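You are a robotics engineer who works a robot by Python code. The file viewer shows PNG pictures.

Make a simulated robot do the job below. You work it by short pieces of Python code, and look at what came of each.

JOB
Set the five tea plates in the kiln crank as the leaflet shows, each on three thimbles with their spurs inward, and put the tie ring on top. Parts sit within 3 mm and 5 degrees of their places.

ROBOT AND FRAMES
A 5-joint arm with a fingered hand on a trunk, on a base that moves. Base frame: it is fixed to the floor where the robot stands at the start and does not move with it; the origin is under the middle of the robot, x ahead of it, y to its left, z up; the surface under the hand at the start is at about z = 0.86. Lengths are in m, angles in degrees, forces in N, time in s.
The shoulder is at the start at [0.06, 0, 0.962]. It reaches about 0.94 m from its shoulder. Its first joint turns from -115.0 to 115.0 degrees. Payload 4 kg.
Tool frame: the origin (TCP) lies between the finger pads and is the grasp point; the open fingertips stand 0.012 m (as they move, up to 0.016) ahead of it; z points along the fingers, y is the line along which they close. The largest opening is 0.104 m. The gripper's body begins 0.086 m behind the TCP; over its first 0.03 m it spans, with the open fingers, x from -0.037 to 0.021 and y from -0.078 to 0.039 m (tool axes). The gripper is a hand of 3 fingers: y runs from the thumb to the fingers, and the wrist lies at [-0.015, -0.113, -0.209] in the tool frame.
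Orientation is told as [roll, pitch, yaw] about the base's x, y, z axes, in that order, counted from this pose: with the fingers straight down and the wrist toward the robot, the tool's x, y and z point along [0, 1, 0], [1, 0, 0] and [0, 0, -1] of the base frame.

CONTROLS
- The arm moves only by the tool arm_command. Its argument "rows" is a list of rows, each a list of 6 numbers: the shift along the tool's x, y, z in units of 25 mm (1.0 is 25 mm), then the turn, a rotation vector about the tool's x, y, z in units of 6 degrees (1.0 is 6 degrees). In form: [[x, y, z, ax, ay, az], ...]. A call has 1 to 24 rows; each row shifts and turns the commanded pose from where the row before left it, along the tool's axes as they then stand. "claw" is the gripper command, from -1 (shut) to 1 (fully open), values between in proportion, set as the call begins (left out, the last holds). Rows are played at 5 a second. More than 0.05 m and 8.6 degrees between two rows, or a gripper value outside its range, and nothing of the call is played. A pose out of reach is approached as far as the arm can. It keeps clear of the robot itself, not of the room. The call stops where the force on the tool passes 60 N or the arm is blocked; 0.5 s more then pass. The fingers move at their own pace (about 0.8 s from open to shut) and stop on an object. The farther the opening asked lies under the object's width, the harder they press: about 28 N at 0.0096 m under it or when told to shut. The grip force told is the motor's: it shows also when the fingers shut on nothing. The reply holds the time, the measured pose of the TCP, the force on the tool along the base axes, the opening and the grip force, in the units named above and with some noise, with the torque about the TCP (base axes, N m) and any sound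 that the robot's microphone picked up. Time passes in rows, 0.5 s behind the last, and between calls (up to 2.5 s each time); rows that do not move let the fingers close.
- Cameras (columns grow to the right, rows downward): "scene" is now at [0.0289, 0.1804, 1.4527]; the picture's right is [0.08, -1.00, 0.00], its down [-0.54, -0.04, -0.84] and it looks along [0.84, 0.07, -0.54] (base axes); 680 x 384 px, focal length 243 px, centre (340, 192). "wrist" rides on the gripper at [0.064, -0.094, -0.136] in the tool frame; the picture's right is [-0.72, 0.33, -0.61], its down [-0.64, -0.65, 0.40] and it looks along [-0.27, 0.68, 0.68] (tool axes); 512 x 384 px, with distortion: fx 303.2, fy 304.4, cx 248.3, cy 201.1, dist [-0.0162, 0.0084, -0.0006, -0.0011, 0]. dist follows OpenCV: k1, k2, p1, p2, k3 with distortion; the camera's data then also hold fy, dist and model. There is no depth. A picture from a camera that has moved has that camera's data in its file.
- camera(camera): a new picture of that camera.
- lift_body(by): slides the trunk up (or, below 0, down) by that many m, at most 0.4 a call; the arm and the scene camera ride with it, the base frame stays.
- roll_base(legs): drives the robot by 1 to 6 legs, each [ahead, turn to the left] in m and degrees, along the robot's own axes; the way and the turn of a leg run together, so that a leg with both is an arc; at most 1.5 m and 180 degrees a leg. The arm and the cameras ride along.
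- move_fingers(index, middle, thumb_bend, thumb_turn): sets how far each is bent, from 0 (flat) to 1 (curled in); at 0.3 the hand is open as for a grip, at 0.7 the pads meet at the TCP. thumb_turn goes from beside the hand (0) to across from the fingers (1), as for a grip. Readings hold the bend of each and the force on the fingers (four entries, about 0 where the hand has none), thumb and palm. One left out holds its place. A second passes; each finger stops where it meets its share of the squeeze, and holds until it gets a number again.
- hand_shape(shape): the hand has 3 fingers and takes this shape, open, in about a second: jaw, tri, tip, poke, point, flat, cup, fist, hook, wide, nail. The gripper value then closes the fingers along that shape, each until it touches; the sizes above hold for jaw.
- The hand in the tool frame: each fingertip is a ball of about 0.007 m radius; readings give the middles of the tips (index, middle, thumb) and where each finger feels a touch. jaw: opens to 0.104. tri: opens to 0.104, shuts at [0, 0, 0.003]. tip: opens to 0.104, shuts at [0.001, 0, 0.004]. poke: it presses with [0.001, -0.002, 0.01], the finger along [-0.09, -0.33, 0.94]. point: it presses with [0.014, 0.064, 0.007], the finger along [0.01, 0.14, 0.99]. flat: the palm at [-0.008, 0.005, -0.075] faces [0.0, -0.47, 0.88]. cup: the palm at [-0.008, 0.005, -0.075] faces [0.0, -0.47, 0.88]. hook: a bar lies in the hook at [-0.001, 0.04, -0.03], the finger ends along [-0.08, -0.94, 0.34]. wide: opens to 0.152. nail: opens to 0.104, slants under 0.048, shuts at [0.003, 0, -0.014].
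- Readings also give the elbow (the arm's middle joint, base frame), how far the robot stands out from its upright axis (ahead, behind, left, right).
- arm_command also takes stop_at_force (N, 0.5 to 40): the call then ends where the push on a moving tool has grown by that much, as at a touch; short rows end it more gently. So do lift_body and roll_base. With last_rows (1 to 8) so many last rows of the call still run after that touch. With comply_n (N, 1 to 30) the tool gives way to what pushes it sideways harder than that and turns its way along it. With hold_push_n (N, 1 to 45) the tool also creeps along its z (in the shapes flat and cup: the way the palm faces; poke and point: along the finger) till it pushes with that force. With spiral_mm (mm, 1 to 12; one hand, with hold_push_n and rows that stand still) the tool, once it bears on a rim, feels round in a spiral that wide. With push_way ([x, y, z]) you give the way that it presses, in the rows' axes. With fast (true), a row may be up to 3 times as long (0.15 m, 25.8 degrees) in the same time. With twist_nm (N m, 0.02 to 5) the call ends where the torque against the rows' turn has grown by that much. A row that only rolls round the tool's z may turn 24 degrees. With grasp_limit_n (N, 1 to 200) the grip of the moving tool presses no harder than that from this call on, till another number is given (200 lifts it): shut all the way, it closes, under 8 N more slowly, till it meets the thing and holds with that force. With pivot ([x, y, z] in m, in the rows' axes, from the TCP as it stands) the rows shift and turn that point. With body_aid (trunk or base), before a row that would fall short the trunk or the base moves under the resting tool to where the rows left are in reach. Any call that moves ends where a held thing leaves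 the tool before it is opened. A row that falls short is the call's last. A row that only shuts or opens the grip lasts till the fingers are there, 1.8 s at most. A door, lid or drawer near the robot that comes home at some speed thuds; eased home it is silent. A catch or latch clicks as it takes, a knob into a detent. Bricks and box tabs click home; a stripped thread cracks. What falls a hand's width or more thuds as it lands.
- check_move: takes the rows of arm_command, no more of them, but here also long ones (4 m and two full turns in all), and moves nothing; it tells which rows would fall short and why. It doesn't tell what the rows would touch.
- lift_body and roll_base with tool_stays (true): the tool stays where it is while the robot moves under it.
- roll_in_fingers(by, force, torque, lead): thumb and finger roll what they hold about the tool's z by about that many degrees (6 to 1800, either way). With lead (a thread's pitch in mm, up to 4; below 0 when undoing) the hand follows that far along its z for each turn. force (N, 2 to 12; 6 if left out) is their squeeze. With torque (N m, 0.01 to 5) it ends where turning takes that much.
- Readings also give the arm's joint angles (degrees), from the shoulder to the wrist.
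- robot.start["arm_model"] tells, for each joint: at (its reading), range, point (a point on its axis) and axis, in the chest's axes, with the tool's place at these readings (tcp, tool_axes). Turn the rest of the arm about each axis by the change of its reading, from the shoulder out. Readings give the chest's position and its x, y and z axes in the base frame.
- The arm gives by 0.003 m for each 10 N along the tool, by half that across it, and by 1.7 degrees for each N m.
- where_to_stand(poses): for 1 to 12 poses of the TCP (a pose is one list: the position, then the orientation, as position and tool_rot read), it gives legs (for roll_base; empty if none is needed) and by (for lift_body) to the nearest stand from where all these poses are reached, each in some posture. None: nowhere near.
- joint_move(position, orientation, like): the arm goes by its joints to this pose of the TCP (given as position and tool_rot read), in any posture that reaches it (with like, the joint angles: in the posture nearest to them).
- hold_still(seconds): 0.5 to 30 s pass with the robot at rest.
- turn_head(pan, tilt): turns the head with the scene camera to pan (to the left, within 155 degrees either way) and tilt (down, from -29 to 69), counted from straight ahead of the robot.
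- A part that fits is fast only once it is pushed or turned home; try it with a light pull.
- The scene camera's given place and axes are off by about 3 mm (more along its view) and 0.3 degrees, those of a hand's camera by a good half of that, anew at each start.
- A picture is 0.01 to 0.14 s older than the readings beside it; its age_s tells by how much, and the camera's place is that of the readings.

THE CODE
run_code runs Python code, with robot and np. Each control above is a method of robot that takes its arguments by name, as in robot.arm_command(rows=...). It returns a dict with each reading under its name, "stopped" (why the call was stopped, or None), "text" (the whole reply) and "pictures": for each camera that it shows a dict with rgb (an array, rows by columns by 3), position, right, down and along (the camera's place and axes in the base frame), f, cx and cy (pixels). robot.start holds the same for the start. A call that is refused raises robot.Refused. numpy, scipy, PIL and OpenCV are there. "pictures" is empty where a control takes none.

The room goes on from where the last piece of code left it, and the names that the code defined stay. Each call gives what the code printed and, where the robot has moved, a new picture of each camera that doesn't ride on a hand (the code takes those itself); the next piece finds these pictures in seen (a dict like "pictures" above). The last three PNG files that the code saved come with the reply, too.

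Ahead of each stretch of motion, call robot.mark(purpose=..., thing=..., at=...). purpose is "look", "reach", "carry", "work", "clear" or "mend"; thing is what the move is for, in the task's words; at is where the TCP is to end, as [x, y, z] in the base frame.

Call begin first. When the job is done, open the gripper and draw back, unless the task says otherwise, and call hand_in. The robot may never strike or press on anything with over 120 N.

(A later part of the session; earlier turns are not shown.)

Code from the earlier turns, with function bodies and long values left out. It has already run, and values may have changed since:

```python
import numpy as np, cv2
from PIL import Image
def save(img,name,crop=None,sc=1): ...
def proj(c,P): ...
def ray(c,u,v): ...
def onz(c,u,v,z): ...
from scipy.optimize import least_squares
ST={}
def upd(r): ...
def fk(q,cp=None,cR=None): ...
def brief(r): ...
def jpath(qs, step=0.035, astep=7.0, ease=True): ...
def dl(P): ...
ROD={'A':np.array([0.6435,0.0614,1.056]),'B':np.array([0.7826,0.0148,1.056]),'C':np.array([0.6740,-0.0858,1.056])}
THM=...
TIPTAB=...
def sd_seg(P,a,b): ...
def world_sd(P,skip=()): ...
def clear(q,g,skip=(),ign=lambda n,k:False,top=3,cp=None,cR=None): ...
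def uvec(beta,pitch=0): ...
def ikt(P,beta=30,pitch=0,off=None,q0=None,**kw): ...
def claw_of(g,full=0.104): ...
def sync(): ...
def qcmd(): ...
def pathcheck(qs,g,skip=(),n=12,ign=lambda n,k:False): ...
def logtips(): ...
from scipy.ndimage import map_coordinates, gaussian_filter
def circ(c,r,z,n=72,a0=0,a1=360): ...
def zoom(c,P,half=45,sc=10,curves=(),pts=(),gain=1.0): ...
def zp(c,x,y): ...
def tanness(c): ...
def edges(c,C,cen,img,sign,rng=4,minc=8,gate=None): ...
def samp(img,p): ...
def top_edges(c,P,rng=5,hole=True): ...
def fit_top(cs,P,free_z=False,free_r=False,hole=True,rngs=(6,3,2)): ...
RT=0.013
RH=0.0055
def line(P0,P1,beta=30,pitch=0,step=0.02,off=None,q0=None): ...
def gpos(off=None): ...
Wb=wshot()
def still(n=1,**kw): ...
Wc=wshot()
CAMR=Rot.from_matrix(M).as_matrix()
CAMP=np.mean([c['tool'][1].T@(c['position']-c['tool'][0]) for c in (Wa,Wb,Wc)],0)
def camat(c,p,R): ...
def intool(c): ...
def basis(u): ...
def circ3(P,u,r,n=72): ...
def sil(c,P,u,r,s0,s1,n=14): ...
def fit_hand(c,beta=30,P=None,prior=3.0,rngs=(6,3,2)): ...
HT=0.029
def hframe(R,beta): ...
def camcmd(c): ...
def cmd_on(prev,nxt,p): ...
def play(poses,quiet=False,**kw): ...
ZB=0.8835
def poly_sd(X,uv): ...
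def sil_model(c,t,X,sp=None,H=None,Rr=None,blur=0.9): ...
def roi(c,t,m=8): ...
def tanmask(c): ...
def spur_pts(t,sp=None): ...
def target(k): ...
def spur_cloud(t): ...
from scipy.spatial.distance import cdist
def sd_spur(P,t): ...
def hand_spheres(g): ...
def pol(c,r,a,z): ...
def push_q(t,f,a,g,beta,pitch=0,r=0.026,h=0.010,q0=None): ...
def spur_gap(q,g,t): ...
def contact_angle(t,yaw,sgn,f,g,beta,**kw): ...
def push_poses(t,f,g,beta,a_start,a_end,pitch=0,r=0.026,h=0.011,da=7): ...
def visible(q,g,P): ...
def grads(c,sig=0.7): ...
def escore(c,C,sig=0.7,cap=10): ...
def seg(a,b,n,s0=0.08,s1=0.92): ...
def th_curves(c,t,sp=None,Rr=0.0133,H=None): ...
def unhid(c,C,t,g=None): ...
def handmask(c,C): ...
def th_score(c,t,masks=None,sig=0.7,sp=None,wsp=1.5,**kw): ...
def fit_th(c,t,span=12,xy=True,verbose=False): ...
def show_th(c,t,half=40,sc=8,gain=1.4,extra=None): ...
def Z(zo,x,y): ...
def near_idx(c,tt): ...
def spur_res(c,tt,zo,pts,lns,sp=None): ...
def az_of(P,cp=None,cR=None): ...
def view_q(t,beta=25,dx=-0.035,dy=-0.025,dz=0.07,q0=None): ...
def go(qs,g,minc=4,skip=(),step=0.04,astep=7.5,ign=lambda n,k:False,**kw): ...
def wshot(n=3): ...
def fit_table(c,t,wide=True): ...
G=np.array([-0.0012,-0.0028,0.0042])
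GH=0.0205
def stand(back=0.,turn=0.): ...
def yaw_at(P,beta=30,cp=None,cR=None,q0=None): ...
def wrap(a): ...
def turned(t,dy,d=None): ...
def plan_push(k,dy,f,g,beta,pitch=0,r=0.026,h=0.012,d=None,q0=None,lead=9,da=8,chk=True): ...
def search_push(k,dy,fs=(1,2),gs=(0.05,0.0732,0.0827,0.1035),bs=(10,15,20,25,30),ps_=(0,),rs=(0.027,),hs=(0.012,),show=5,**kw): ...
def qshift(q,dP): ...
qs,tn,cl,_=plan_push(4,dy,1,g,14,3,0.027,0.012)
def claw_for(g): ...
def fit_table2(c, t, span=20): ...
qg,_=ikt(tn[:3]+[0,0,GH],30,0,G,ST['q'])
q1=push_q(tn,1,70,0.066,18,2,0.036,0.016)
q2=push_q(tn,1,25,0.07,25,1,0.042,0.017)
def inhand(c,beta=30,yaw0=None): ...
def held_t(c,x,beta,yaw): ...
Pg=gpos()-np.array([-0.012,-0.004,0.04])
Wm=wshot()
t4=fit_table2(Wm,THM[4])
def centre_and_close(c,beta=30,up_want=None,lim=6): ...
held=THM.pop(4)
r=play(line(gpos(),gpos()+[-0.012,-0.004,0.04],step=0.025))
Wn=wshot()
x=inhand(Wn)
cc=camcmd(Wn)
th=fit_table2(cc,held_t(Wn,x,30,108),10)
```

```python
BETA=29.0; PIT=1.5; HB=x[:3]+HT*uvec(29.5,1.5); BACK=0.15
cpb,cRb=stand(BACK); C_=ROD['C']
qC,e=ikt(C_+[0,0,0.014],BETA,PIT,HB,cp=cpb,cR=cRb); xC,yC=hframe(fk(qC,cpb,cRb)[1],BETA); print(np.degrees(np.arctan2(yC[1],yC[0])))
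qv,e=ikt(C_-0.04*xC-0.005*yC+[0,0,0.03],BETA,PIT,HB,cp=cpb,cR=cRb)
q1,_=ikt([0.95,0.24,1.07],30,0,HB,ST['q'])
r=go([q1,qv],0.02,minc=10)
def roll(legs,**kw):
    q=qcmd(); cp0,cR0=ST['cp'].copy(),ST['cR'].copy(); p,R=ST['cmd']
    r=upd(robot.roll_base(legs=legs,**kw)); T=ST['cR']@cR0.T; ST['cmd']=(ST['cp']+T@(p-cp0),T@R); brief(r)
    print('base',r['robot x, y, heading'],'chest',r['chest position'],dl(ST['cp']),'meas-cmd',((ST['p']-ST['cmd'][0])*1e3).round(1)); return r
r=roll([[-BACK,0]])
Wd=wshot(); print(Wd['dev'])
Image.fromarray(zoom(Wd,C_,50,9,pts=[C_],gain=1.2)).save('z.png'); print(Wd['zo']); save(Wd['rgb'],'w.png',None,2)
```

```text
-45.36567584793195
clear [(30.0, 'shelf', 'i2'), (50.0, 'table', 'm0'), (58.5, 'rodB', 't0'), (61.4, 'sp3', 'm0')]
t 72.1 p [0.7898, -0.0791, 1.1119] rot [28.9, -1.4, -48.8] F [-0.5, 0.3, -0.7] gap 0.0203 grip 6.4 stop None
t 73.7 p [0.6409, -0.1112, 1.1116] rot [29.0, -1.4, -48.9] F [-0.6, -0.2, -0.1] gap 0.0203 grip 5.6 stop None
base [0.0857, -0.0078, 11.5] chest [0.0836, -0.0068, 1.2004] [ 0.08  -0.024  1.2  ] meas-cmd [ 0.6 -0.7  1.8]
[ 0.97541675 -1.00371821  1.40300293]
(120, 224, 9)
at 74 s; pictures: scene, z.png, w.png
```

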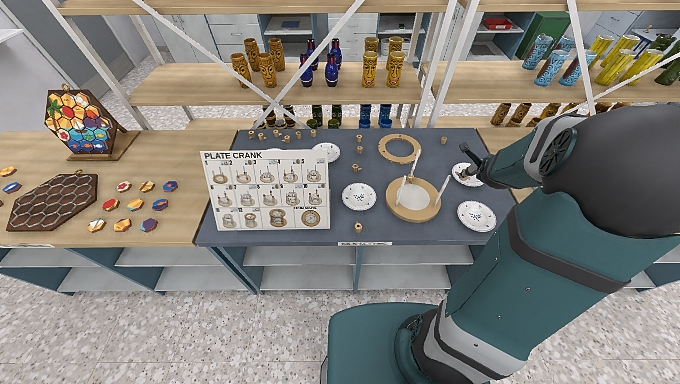

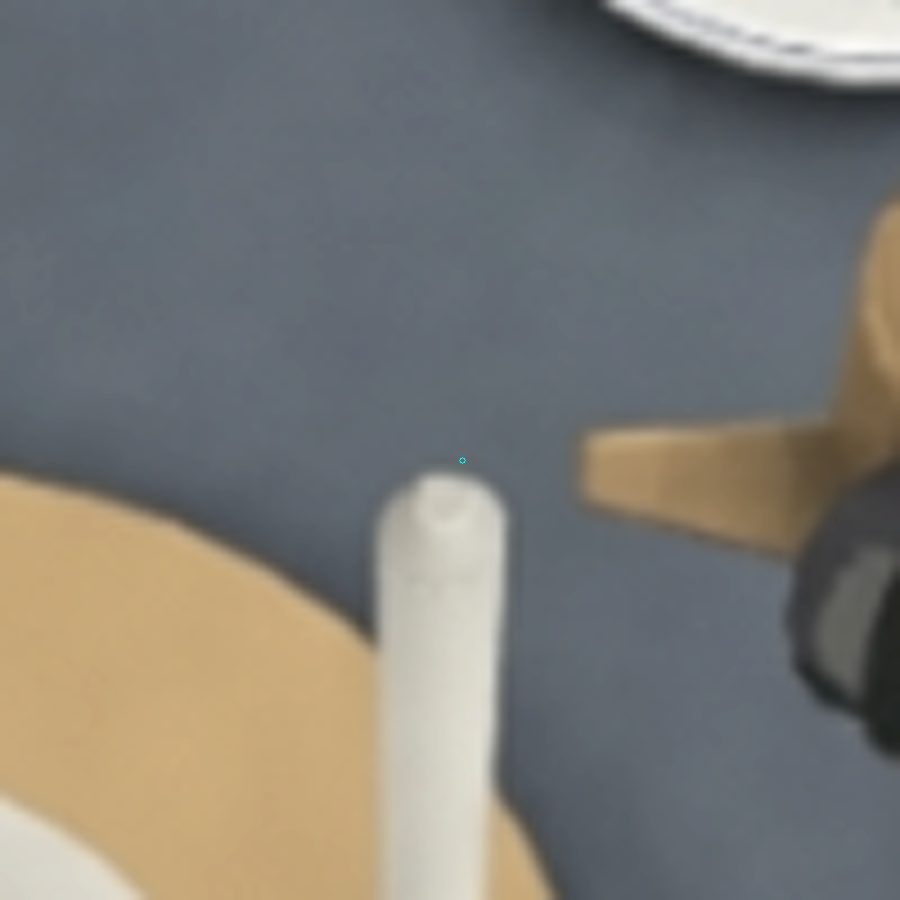

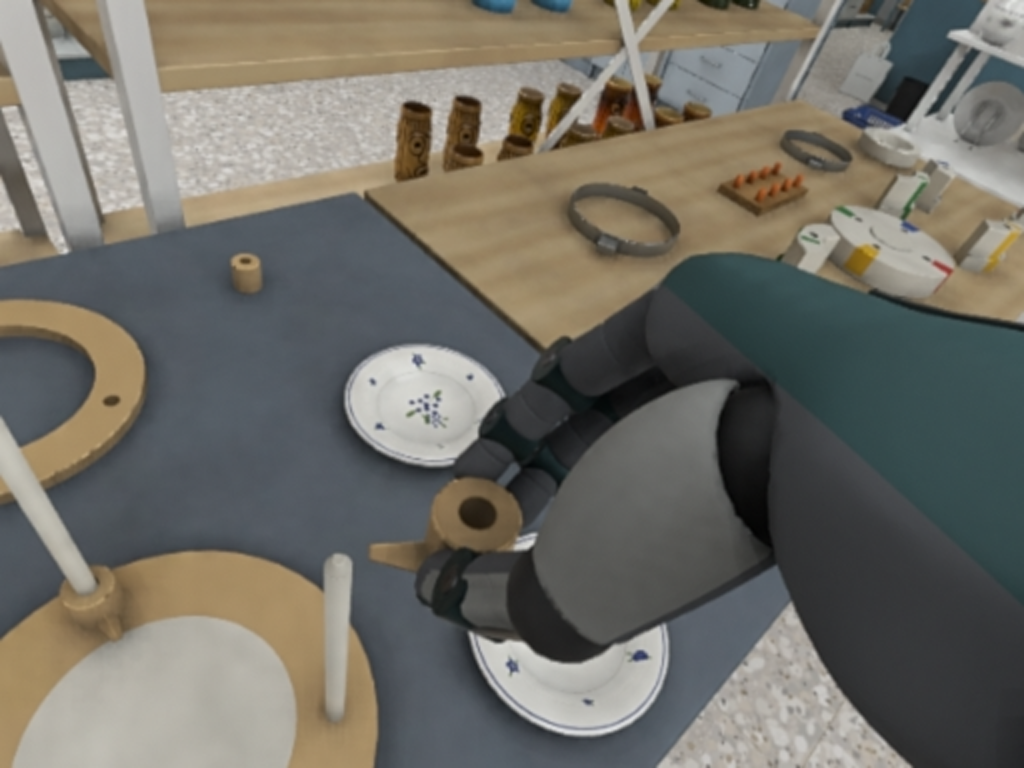

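```python
def hb_of(c,beta=29.5,pit=0.):
    x=inhand(c); th_y=ST['r']['fingertips'][2][1]; print('  centre y by thumb',round((th_y+0.0185-G[1])*1e3,1))
    return x[:3]+HT*uvec(beta,pit),x
tipC=zp(Wd,443,500)
cc=camcmd(Wd); dz=np.mean([Wd['dev'][2],1.8])*1e-3*0.7
Cn=onz(cc,*tipC[1:],1.0565-dz); print(Cn,onz(*tipC,1.0565))
HB,x=hb_of(Wd,29.5,1.5)
tb=fit_th(Wd,THM[6]); print('B1 from here',tb)
def thread(k,P,beta,pit,HB,side):
    P=np.array(P); top=P[2]
    qs=[ikt(P+[0,0,0.02]+side*0.55,beta,pit,HB,ST['q'])[0],ikt(P+[0,0,0.011]+side*0.15,beta,pit,HB,ST['q'])[0],ikt(P+[0,0,0.005],beta,pit,HB,ST['q'])[0]]
    play([fk(q) for q in qs],quiet=True)
    r=play(line(P+[0,0,0.005],P+[0,0,-0.033],beta,pit,step=0.005,off=HB)+[fk(ikt(P+[0,0,-0.033],beta,pit,HB,ST['q'])[0])]*2,stop_at_force=3.5); print(r.get('mean force'),r['fingertips'])
    return r
r=thread('C',Cn,BETA,PIT,HB,-0.04*xC); Wf=wshot(); x2=inhand(Wf)
Image.fromarray(np.hstack([show_th(Wd,tb,30,10),zoom(camcmd(Wf),Cn,60,5,pts=[Cn],gain=1.4)])).save('z.png')
```

```text
[ 0.67301249 -0.08195955  1.05537895] [ 0.67224315 -0.08238262  1.0565    ]
in hand: x -0.5 y 3.5 up 8.0 [60, 40, 6] tilt [29.6  5.4]
  centre y by thumb 1.8
B1 from here [7.82604538e-01 1.69814880e-02 8.83500000e-01 1.95680498e+02]
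t 76.8 p [0.6733, -0.0817, 1.0493] rot [28.7, -1.4, -44.9] F [-1.9, -2.2, -0.2] gap 0.0202 grip 5.6 stop None
[-1.27, -1.85, 0.29] [[0.0062, 0.016, 0.0041], [-0.0109, 0.0155, 0.0039], [0.0003, -0.0176, 0.0024]]
in hand: x -1.4 y 2.8 up 8.8 [61, 34, 13] tilt [28.5  4.1]
at 77 s; pictures: scene, z.png
```

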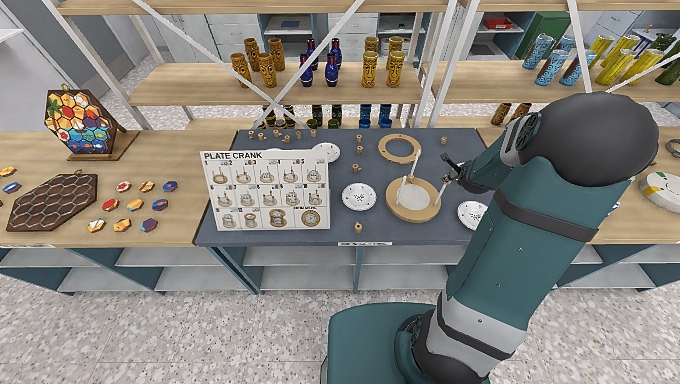

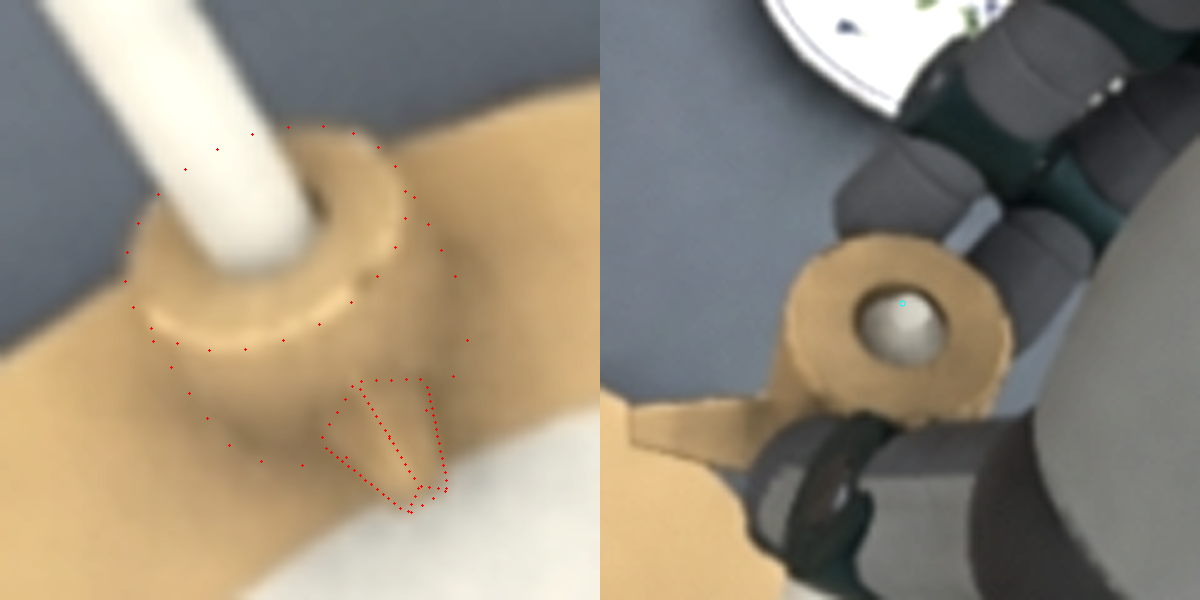

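```python
def relieve(P,r,k=0.55e-3):
    F=np.array(r['mean force'])[:2]; n=np.linalg.norm(F); P=np.array(P)
    if n>0.5: P[:2]+=F/n*min(0.0025,0.0003+k*(n-0.3))
    return P
def lower(P,zs,beta,pit,HB,step=0.013):
    z0=gpos(HB)[2]
    if z0>zs+0.012:
        r=play(line([*P[:2],z0],[*P[:2],zs+0.006],beta,pit,step=step,off=HB))
        assert not r['stopped'] and np.linalg.norm(r['wrist_force'])<5
    r=play(line([*P[:2],gpos(HB)[2]],[*P[:2],zs-0.004],beta,pit,step=0.002,off=HB),stop_at_force=2.5); print('bottom at',gpos(HB).round(4),(ST['p']+ST['R']@HB).round(4)); return r
Cn=relieve(Cn,r); print(Cn)
r=lower(Cn,ZB,BETA,PIT,HB); Wg=wshot()
cc=camcmd(Wg); cc['tool']=Wg['cmd']; tc=fit_th(Wg,np.r_[Cn[:2],ZB,73]); print(tc,target('C'))
Image.fromarray(show_th(Wg,tc,50,9)).save('z.png')
```

```text
[ 0.67223758 -0.08308835  1.05537895]
t 79.5 p [0.6721, -0.0841, 0.9154] rot [28.6, -1.5, -44.9] F [-0.2, -1.6, -0.9] gap 0.0196 grip 4.4 stop None
t 81.2 p [0.673, -0.0828, 0.9088] rot [28.6, -1.5, -44.9] F [0.2, 0.9, 1.6] gap 0.0196 grip 5.0 stop stopped in row 5: the force on the tool changed by as much as was asked; the commanded pose now lies on the row's line, as far along as the tool got
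bottom at [ 0.6722 -0.0831  0.8815] [ 0.6736 -0.0831  0.8835]
[ 0.6707161  -0.08178757  0.8835     72.20891333] 73.35105762290385
at 81 s; pictures: scene, z.png
```

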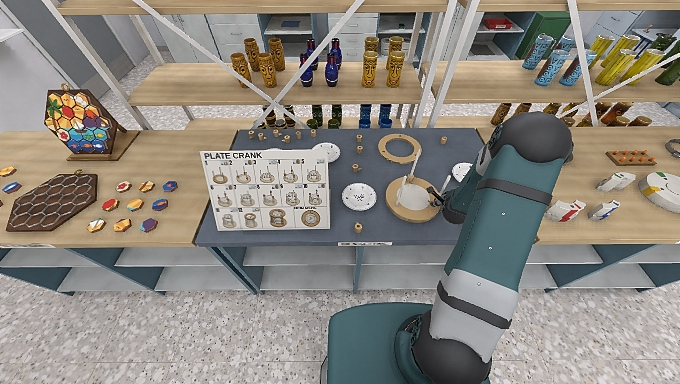

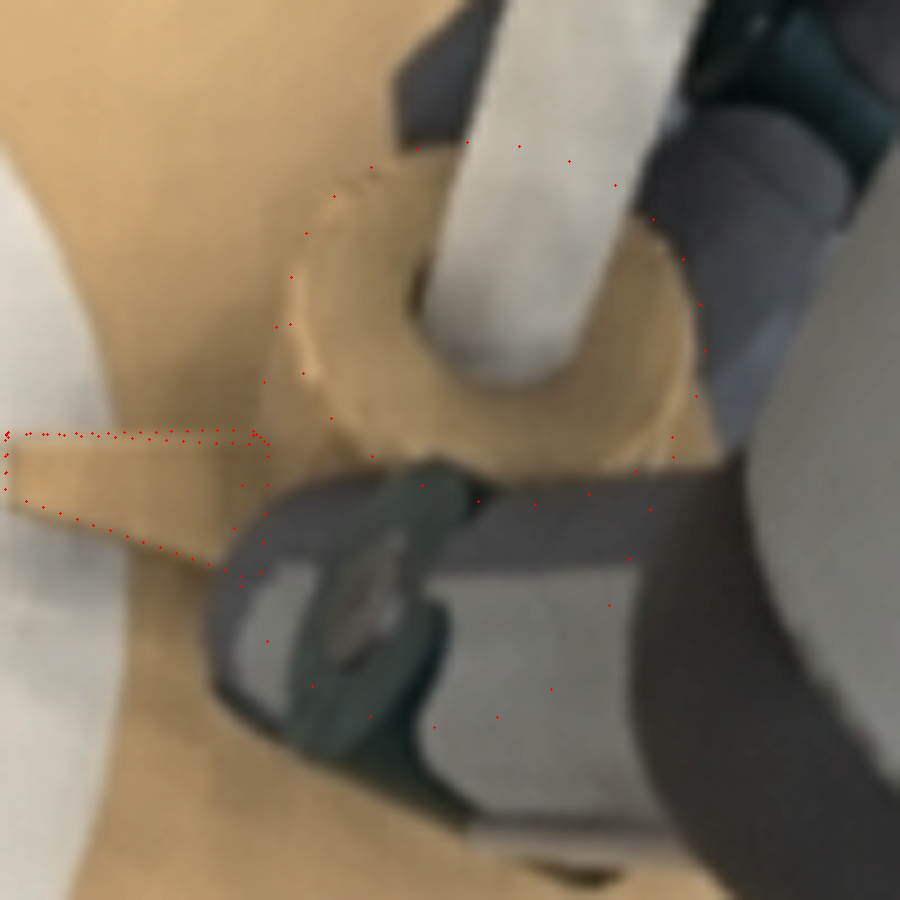

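```python
ROD['C'][:2]=[0.6722,-0.0828]; THM[4]=np.r_[ROD['C'][:2],ZB,73.]
robot.mark(purpose='clear',thing='thimble on the right-hand rod',at=[0.66,-0.11,1.1])
def release(g=0.06):
    r=play([ST['cmd']]*2,claw=claw_for(g),grasp_limit_n=200); assert r['finger_gap']>g-0.015; return r
r=release(0.06)
t=THM[4]; q1,_=ikt(t[:3]-0.015*xC-0.004*yC+[0,0,0.035],30,0,G,ST['q']); q2,_=ikt(t[:3]-0.03*xC-0.01*yC+[0,0,0.07],30,0,G,ST['q'])
r=go([q1,q2],0.058,step=0.03); Wj=wshot(4); tc=fit_th(Wj,t); print(tc,Wj['dev'])
tb=fit_th(Wj,THM[6]) if proj(Wj,THM[6][:3])[0][0]>15 else None; print(tb,proj(Wj,THM[6][:3]))
Image.fromarray(show_th(Wj,tc,45,9)).save('z.png'); save(Wj['rgb'],'w.png',None,2)
```

```text
t 82.8 p [0.6711, -0.0828, 0.9079] rot [28.6, -1.5, -44.9] F [0.3, -0.1, -0.4] gap 0.0601 grip 0.1 stop None
clear [(8.1, 'base', 'm0'), (14.6, 'th4', 'i0'), (16.7, 'rodC', 'i2'), (23.0, 'sp4', 't0')]
t 84.0 p [0.6466, -0.0998, 0.9589] rot [29.9, 0.1, -49.2] F [0.3, -0.5, 0.3] gap 0.0601 grip 0.1 stop None
[ 0.67112604 -0.08199244  0.8835     72.86916302] [ 1.45167121  0.3446227  -0.21295723]
[7.82410995e-01 1.73312195e-02 8.83500000e-01 1.95778201e+02] [[ 21.51018535 222.174075  ]]
at 84 s; pictures: scene, z.png, w.png
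```

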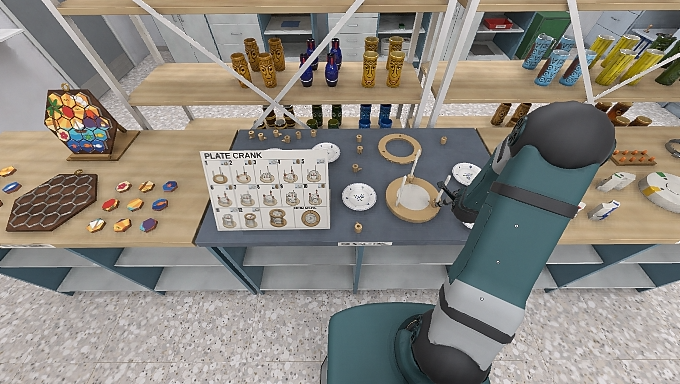

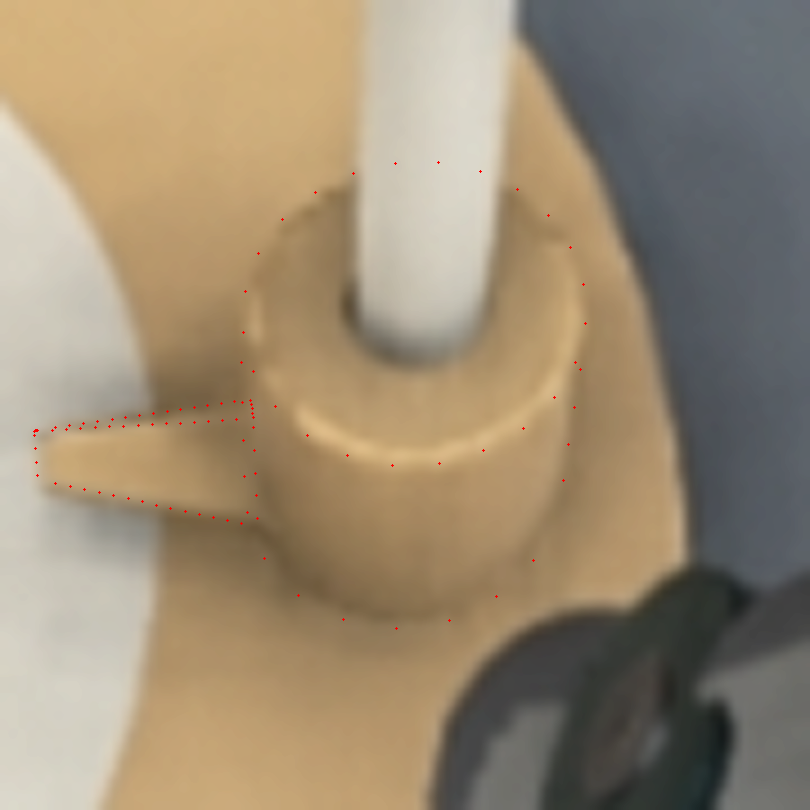

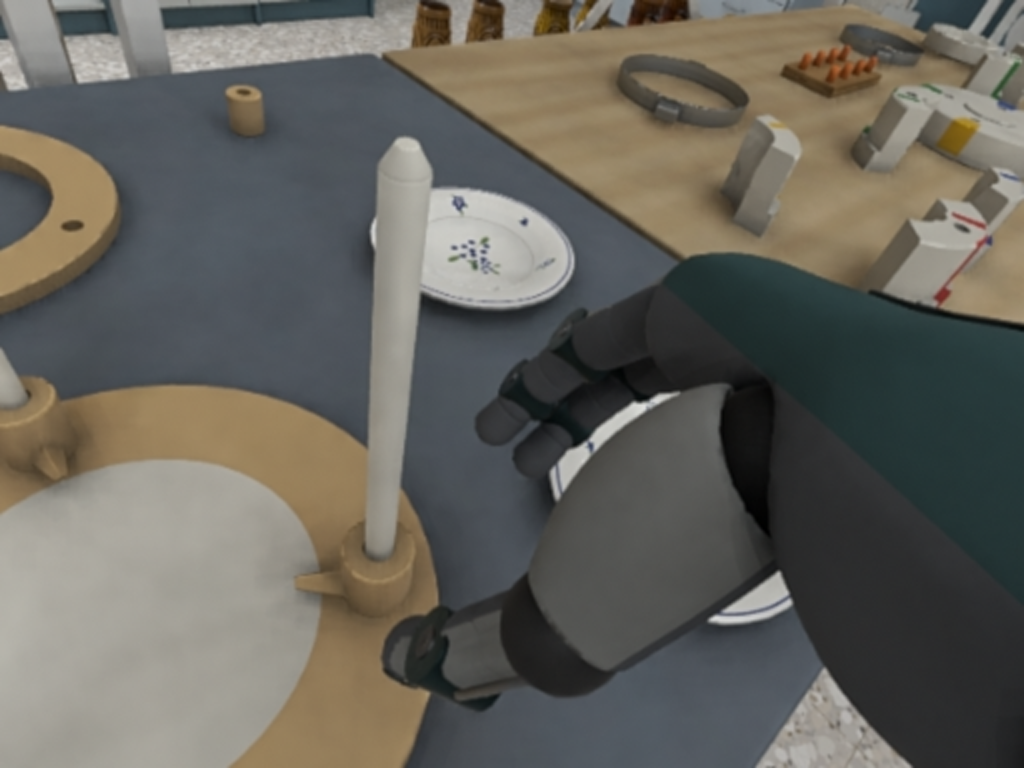

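```python
THM[6]=np.r_[0.7828,0.0172,ZB,195.5]; ROD['B'][:2]=[0.7834,0.0174]; THM[4][3]=73.3
t=THM[1]; qv=view_q(t,30,dx=-0.04,dy=-0.012,dz=0.06); print(visible(qv,0.07,np.r_[spur_pts(t),circ(t,RT,t[2]+HT,8)]))
qa,_=ikt([0.65,-0.095,1.08],30,0,G,ST['q']); qb,_=ikt([0.69,0.06,1.115],30,0,G,ST['q']); qc,_=ikt([0.78,0.235,1.05],30,0,G,ST['q'])
robot.mark(purpose='reach',thing='thimble',at=list(map(float,t[:3]+[0,0,GH])))
r=go([qa,qb,qc,qv],0.066,minc=10,claw=claw_for(0.07)); Wk=wshot(); t1=fit_table2(Wk,t); print(t,t1,Wk['dev'])
THM[1]=t1; qg,_=ikt(t1[:3]+[0,0,GH+0.001],30,0,G,ST['q']); print(clear(qg,0.02,skip=('th1',)),spur_gap(qg,0.019,t1))
Image.fromarray(show_th(Wk,t1,45,9)).save('z.png')
```

```text
0.00933737987556348
clear [(13.1, 'rodC', 'm0'), (33.3, 'rodA', 'wrist'), (39.9, 'th1', 'i0'), (41.7, 'sp1', 'm0')]
t 88.1 p [0.7981, 0.22, 0.9262] rot [29.7, -0.1, -18.0] F [-0.4, -0.7, 0.4] gap 0.0678 grip 0.0 stop None
[  0.8187   0.259    0.861  -77.    ] [  0.8165475    0.25621363   0.861      -82.5874626 ] [-0.00690877 -0.89592497  0.02527329]
[(7.0, 'sp1', 'm0'), (9.6, 'table', 'm0'), (46.1, 'rodA', 'fore')] 0.006654539200624791
at 88 s; pictures: scene, z.png
```

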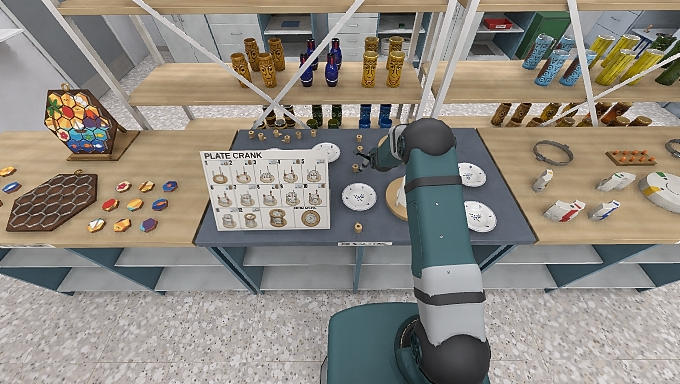

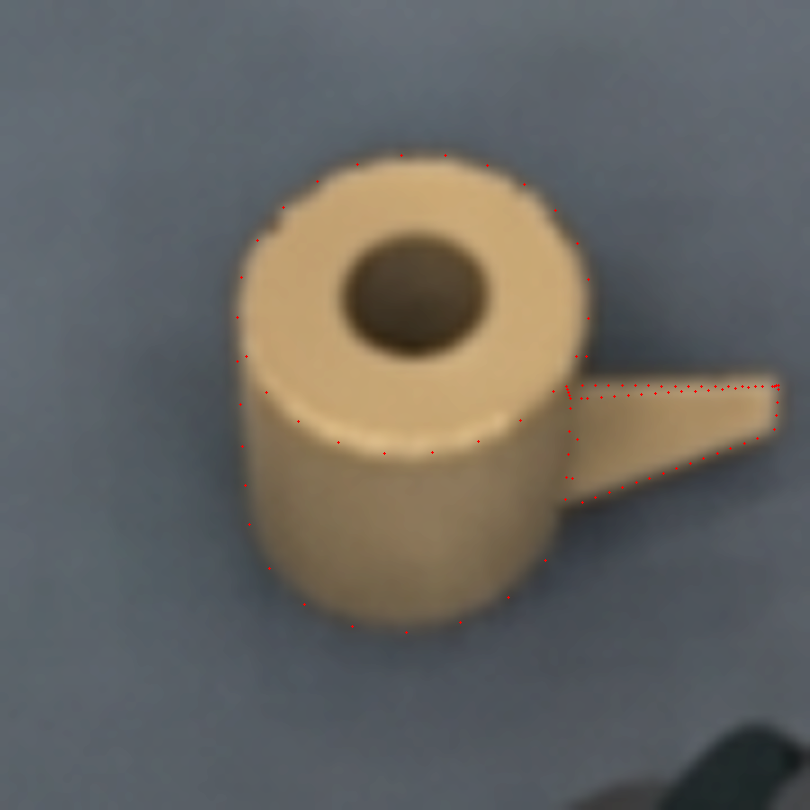

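```python
G=np.array([-0.0012,-0.001,0.0040])
def grasp(k,g=0.0678,beta=30,gh=None,lim=6,via=0.032,ymin=None):
    gh=GH if gh is None else gh; t=THM[k]; P=t[:3]+[0,0,gh]
    qa,_=ikt(P+[0,0,via]+(gpos()-P)*[0.2,0.2,0],beta,0,G,ST['q']); qb,_=ikt(P+[0,0,0.012],beta,0,G,ST['q']); qg,e=ikt(P,beta,0,G,ST['q']); assert e<1
    go(([qa] if gpos()[2]>P[2]+via else [])+[qb,qg],g,minc=1,step=0.022,quiet=True)
    c=wshot(); t2=fit_table2(c,t); print('at grasp',t2.round(4),c['dev'].round(1))
    centre_and_close(c,beta,HT-gh,lim)
    y=np.degrees(np.arctan2(ST['cmd'][1][1,1],ST['cmd'][1][0,1])); THM.pop(k)
    return wrap(t2[3]-y),c
rel,Wm=grasp(1); print('spur rel. hand',rel)
def carry_view(k,vias,beta=30,pit=0,dx=-0.04,dy=-0.005,dz=0.03,q0=None,minc=8):
    HB0=G+GH*uvec(beta); q,e=ikt(ROD[k]+[0,0,0.014],beta,pit,HB0,q0); a,b=hframe(fk(q)[1],beta)
    qv,e=ikt(ROD[k]+dx*a+dy*b+[0,0,dz],beta,pit,HB0,q); assert e<1,e
    ql=qshift(qcmd(),[0,0,0.035]) if vias is not None and len(vias) and vias[0] is None else None
    qs=[qshift(qcmd(),np.array([0,0,0.03])+0.008*(ST['cp']-ST['p'])*[1,1,0]/0.5)]+[v if len(v)==5 else ikt(v,beta,0,HB0,ST['q'])[0] for v in vias]+[qv]
    robot.mark(purpose='carry',thing='thimble',at=[float(ROD[k][0]),float(ROD[k][1]),float(seat(k)+GH)])
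    go(qs,0.02,minc=minc); return wshot(),a,b
def seat(k): return ZB+HT*sum(1 for t in THM.values() if np.linalg.norm(t[:2]-ROD[k][:2])<0.01)
def find_tip(c,P):
    # the rod's flat tip by matching the outline of cone and shank
    cc=camcmd(c); L=gaussian_filter(c['rgb'][...,2].astype(float),0.3); P=np.array(P)
    uv=proj(cc,P)[0]; x0,y0=(uv-[22,20]).astype(int); yy,xx=np.mgrid[y0:y0+48,x0:x0+44]; X=np.c_[xx.ravel(),yy.ravel()].astype(float); v=L[y0:y0+48,x0:x0+44].ravel()
    I=c['rgb'][y0:y0+48,x0:x0+44].reshape(-1,3).astype(float); hi=np.percentile(v,92); m=np.clip((v-0.62*hi)/(0.2*hi)+0.5,0,1)
    def f(x):
        Q=P+[x[0]*1e-3,x[1]*1e-3,0]; pts=np.r_[circ(Q,0.0022,Q[2],16),circ(Q,0.005,Q[2]-0.006,24),circ(Q,0.005,Q[2]-0.09,24)]
        return 1/(1+np.exp(np.clip(poly_sd(X,proj(cc,pts))/0.4,-30,30)))-m
    gs=np.arange(-8,8.1,2); b=min(((f([a,b])**2).sum(),a,b) for a in gs for b in gs)
    s=least_squares(f,b[1:],loss='soft_l1',f_scale=0.3); return P+[s.x[0]*1e-3,s.x[1]*1e-3,0]
print('check on C',find_tip(Wd,np.r_[0.673,-0.082,1.0554]))
Wd,xA,yA=carry_view('A',[[0.73,0.17,1.03],[0.635,0.08,1.095]])
An=find_tip(Wd,ROD['A']); print(An,Wd['dev']); HB,x=hb_of(Wd)
Image.fromarray(zoom(camcmd(Wd),An,40,9,curves=[circ(An,0.005,An[2]-0.006,16),circ(An,0.0022,An[2],8)],gain=1.2)).save('z.png'); save(Wd['rgb'],'w.png',None,2)
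```

```text
clear [(8.1, 'table', 'm0'), (18.3, 'th1', 't0'), (24.0, 'sp1', 'm0'), (33.3, 'rodA', 'wrist')]
at grasp [  0.817    0.2551   0.861  -82.3838] [ 0.7 -0.2 -1.1]
before closing: x -0.5 y 1.3 up 8.4 [46, 40, 18] [30.2  2.8]
t 91.9 p [0.817, 0.2543, 0.8858] rot [29.7, 0.1, -15.9] F [-0.2, -0.5, 1.0] gap 0.0156 grip 4.4 stop None
spur rel. hand -66.41253492908689
check on C [ 0.67406409 -0.0824392   1.0554    ]
clear [(8.4, 'table', 'm0'), (44.9, 'rodA', 'm0'), (57.7, 'pl0', 't1'), (58.6, 'leaflet', 'cam')]
t 95.0 p [0.6171, 0.0303, 1.1095] rot [29.7, 0.1, -34.7] F [0.6, 0.3, -0.9] gap 0.016 grip 6.2 stop None
[0.65528376 0.05076415 1.056     ] [ 0.81752522 -0.59087019 -0.80152163]
in hand: x -3.1 y 4.4 up 0.5 [40, 32, 0] tilt [23.5  5.1]
  centre y by thumb -1.1
at 95 s; pictures: scene, z.png, w.png
```

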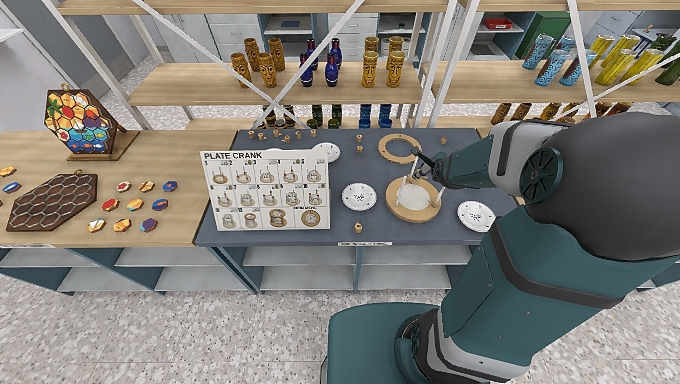

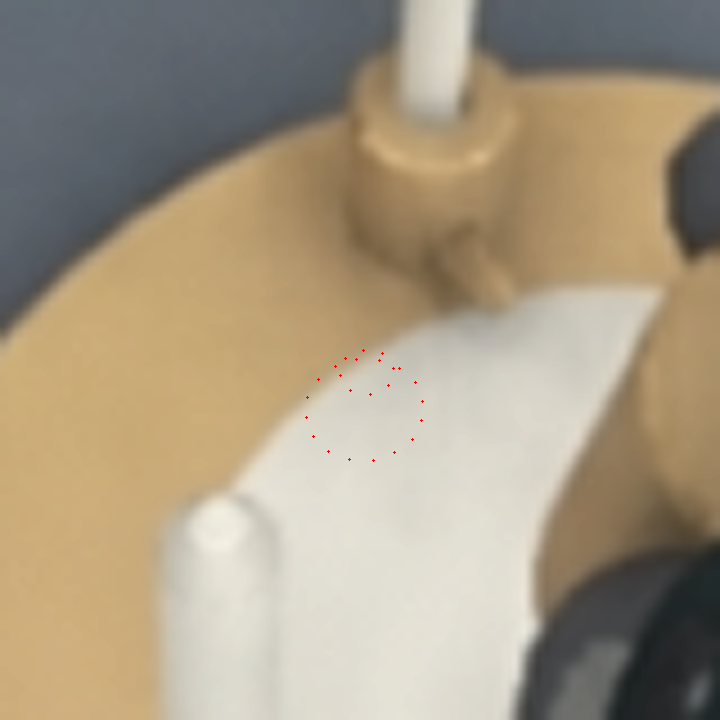

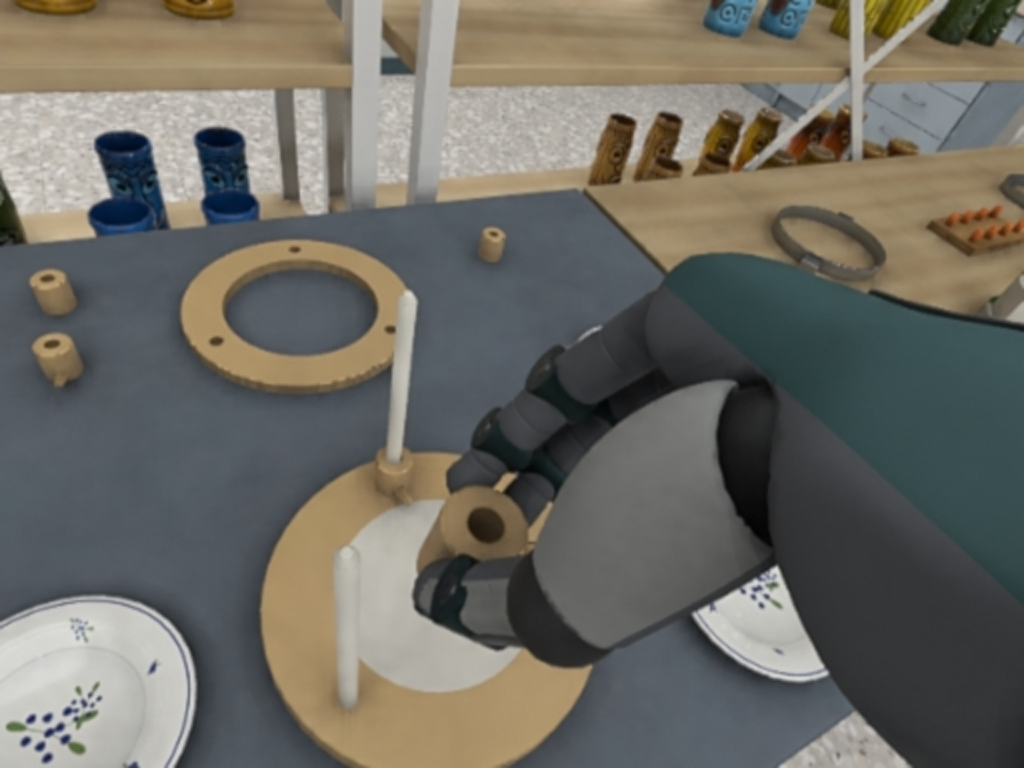

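```python
tipA=zp(camcmd(Wd)|{'zo':(int(proj(camcmd(Wd),An)[0][0]-40),int(proj(camcmd(Wd),An)[0][1]-40),9)},218,517); print(tipA[1:])
An=onz(camcmd(Wd),*tipA[1:],1.056); print(An); logtips(); print(ST['r'].get('touch'))
ct=intool(Wd); u=uvec(x[3],x[4])
a=zoom(ct,G,55,8,curves=[circ3(x[:3],u,RT,36),circ3(x[:3],u,RH,16),circ3(x[:3]+HT*u,u,RT,36)],gain=1.5); print(ct['zo'])
ct2=intool(Wn); b=zoom(ct2,G,55,8,gain=1.5)
Image.fromarray(np.hstack([a,b])).save('z.png')
```

```text
(172.72222222222223, 274.94444444444446)
[0.64384274 0.06428758 1.056     ]
gap 0.016 bend [0.66, 0.65, 0.61, 1.0] tips [[0.0058, 0.012, 0.0041], [-0.0109, 0.0133, 0.0039], [-0.0006, -0.0206, 0.003]] ff [5.0, 2.9, 0.0, 0.0, 7.6, 0.1]
[[0.004, 0.0081, 0.0032], [-0.0098, 0.0087, 0.0048], [-0.0015, -0.0166, 0.0026]]
(179, 210, 8)
at 95 s; pictures: z.png
```

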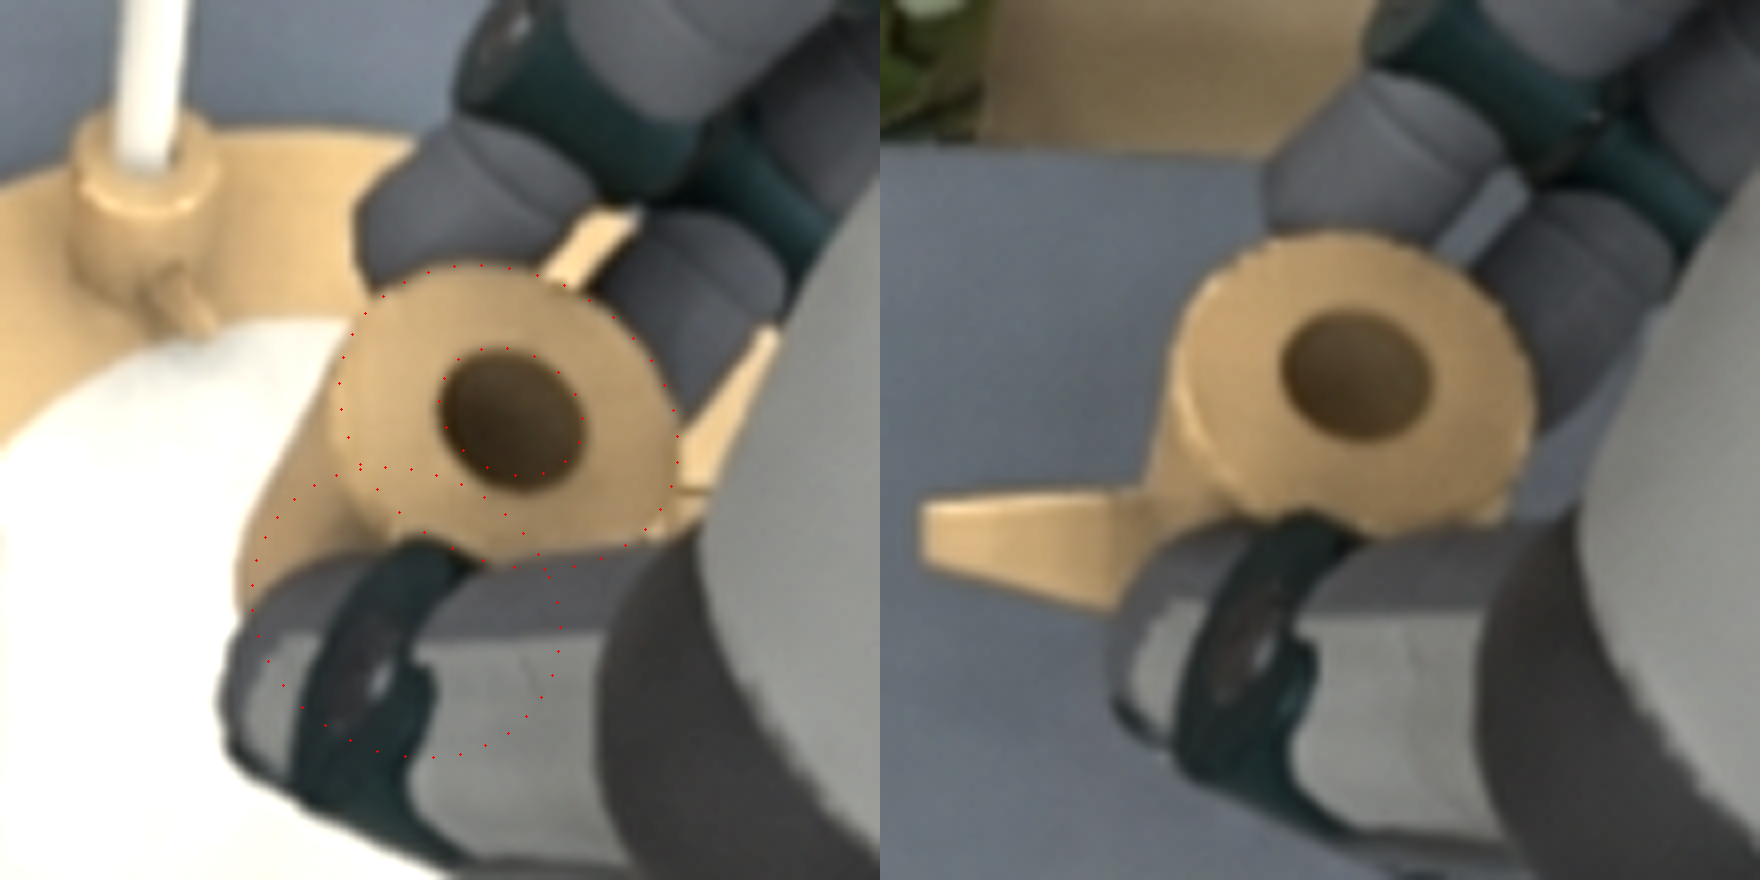

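```python
def cedges(c,C,cen,rng,gate,minc=3):
    uv=proj(c,C); tg=np.gradient(uv,axis=0); n=np.c_[tg[:,1],-tg[:,0]]; n/=np.linalg.norm(n,axis=1)[:,None]
    n*=np.sign(((uv-proj(c,cen))*n).sum(1))[:,None]; s=np.arange(-rng,rng+.01,0.25); out=[]; I=c['rgb'].astype(float)
    for p,d in zip(uv,n):
        X=p+s[:,None]*d
        v=np.array([map_coordinates(I[...,k],[X[:,1],X[:,0]],order=3,prefilter=False,mode='nearest') for k in (0,2)])
        g=np.linalg.norm(np.gradient(v,0.25,axis=1),axis=0)/1.414; i=np.argmax(g*(1-0.3*(s/rng)**2))
        if g[i]<minc or i==0 or i==len(s)-1: continue
        e=p+(s[i]+np.clip(0.125*(g[i-1]-g[i+1])/(g[i-1]-2*g[i]+g[i+1]-1e-9),-.25,.25))*d
        if gate(e,d): out.append(e)
    return np.array(out).reshape(-1,2)
def fit_hand(c,beta=30,P=None,prior=6.0,rngs=(8,4,2,1.5)):
    ct=intool(c); T=tanness(c); u0=uvec(beta); L=c['rgb'][...,0].astype(float); o=ct['position']
    P=(G-0.0085*u0) if P is None else P
    # start from the dark hole
    uv=proj(ct,P)[0]; Lb=gaussian_filter(L,2.0)-gaussian_filter(L,7.0)+200*(gaussian_filter(T,2.0)<0.15); yy,xx=np.mgrid[:L.shape[0],:L.shape[1]]
    Lb=np.where(np.hypot(xx-uv[0],yy-uv[1])<14,Lb,1e3); m=Lb<0.6*Lb.min()
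    if Lb.min()<-8: d=ray(ct,xx[m].mean(),yy[m].mean()); P=o+d*((P-o)@u0)/(d@u0)
    x=np.r_[P,beta,0]; S,N=hand_spheres(c.get('gap',0.02)); S=S[30:45]
    def free(C): return C[np.array([(sd_seg(S[:,:3],CAMP,X)-S[:,3]).min()>0.0 for X in C])]
    for rng in rngs:
        P=x[:3];u=uvec(x[3],x[4]); ins=lambda e,d:samp(T,e-2.5*d)>0.12 and samp(T,e+2.5*d)<0.1
        Eo=cedges(ct,circ3(P,u,RT),P,rng,ins)
        Eh=edges(ct,circ3(P,u,RH,40),P,L,1,min(rng,4),5,lambda e,d:samp(T,e+2.5*d)>0.12)
        Es=np.vstack([cedges(ct,S_,P+0.015*u,rng,ins,2) for S_ in sil(ct,P,u,RT,0.002,0.027,20)])
        D=[np.array([ray(ct,*e) for e in E]).reshape(-1,3) for E in (Eo,Eh,Es)]
        def f(x):
            P=x[:3];u=uvec(x[3],x[4]); res=[]
            for d,r_ in zip(D[:2],(RT,RH)):
                X=o+d*(((P-o)@u)/(d@u))[:,None]; res.append((np.linalg.norm(X-P,axis=1)-r_)*1000)
            n=np.cross(D[2],u); n/=np.linalg.norm(n,axis=1)[:,None]; res.append((np.abs(n@(P-o))-RT)*1000)
            return np.r_[np.concatenate(res),(x[3]-beta)/prior*0.15,(x[4]-3)/prior*0.15]
        s=least_squares(f,x,loss='cauchy',f_scale=0.2,x_scale=[1e-3]*3+[1,1]); x=s.x
    return x,[len(d) for d in D],np.median(np.abs(s.fun))
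for c in (Wb,Wc,Wn,Wm,Wd): x=inhand(c)
def show_hand(c,x,half=55,sc=7):
    ct=intool(c); u=uvec(x[3],x[4]); return zoom(ct,G,half,sc,curves=[circ3(x[:3],u,RT,36),circ3(x[:3],u,RH,16),circ3(x[:3]+HT*u,u,RT,36)],gain=1.4)
Image.fromarray(show_hand(Wd,x)).save('z.png')
for b in (20,22,24,27): 
    q,e=ikt([*An[:2],ZB+GH],b,0,G,ST['q']); print(b,[c for c in clear(q,0.02,ign=lambda n,k:n[0] in 'imt' and n[1] in '01' ,top=3)])
```

```text
in hand: x 0.3 y -1.2 up 10.6 [49, 40, 40] tilt [30.4  3.7]
in hand: x 0.8 y -1.8 up 10.0 [59, 40, 29] tilt [29.1  3.7]
in hand: x -0.4 y 1.3 up 7.8 [63, 40, 21] tilt [29.5  5.5]
in hand: x -0.5 y 1.3 up 8.5 [46, 40, 26] tilt [30.2  2.8]
in hand: x -4.0 y -2.1 up 9.6 [33, 40, 20] tilt [20.7  4.9]
20 [(1.8, 'rodA', 'palm'), (76.7, 'rodC', 'palm'), (78.5, 'sp6', 'm2')]
22 [(4.8, 'rodA', 'palm'), (75.3, 'rodC', 'palm'), (79.5, 'sp6', 'm2')]
24 [(7.9, 'rodA', 'palm'), (74.2, 'rodC', 'palm'), (78.1, 'sp4', 'm2')]
27 [(73.2, 'rodC', 'palm'), (75.0, 'sp4', 'm2'), (80.3, 'th4', 'm2')]
at 95 s; pictures: z.png
```

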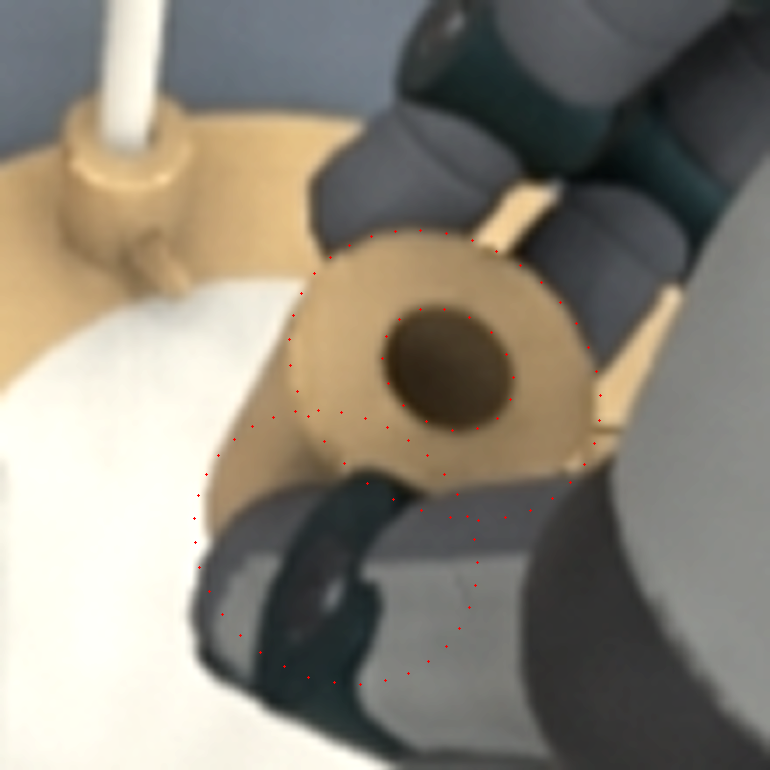

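```python
An=An-0.0012*xA; b_=21.0; p_=1.3; HB=x[:3]+HT*uvec(b_,p_)
r=thread('A',An,b_,p_,HB,-0.04*xA); Wf=wshot(); x2=inhand(Wf,22)
Image.fromarray(show_hand(Wf,x2)).save('z.png')
```

```text
Traceback (most recent call last):
  File "code49", line 3, in <module>
    r=thread('A',An,b_,p_,HB,-0.04*xA); Wf=wshot(); x2=inhand(Wf,22)
  File "code42", line 13, in thread
    play([fk(q) for q in qs],quiet=True)
    ~~~~^^^^^^^^^^^^^^^^^^^^^^^^^^^^^^^^
  File "code23", line 12, in play
    r=upd(robot.arm_command(rows=rows_from(ch,*c0),**kw))
          ~~~~~~~~~~~~~~~~~^^^^^^^^^^^^^^^^^^^^^^^^^^^^^
Refused: row 1 steps farther than a row can; nothing moved
at 95 s; pictures: scene
```

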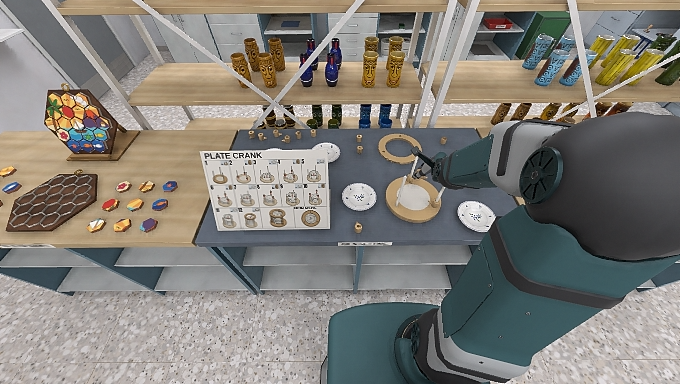

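```python
def thread(k,P,beta,pit,HB,side):
    P=np.array(P)
    qs=[ikt(P+[0,0,0.013]+side*0.2,beta,pit,HB,ST['q'])[0],ikt(P+[0,0,0.005],beta,pit,HB,ST['q'])[0]]
    play(jpath([qcmd()]+qs,step=0.018,astep=5),quiet=True)
    r=play(line(P+[0,0,0.005],P+[0,0,-0.033],beta,pit,step=0.005,off=HB)+[fk(ikt(P+[0,0,-0.033],beta,pit,HB,ST['q'])[0])]*2,stop_at_force=3.5); print(r.get('mean force'),r['fingertips'])
    return r
r=thread('A',An,b_,p_,HB,-0.04*xA); Wf=wshot(); x2=inhand(Wf,22)
Image.fromarray(show_hand(Wf,x2)).save('z.png')
```

```text
t 97.9 p [0.6466, 0.0649, 1.0765] rot [20.5, -1.1, -21.5] F [-2.6, 0.2, 0.1] gap 0.0167 grip 6.0 stop stopped in row 4: the force on the tool changed by as much as was asked; the commanded pose now lies on the row's line, as far along as the tool got
None [[0.0058, 0.012, 0.0041], [-0.0109, 0.0133, 0.0039], [-0.0006, -0.0206, 0.003]]
in hand: x -2.9 y -0.9 up 8.3 [35, 40, 14] tilt [19.8  6.1]
at 98 s; pictures: scene, z.png
```

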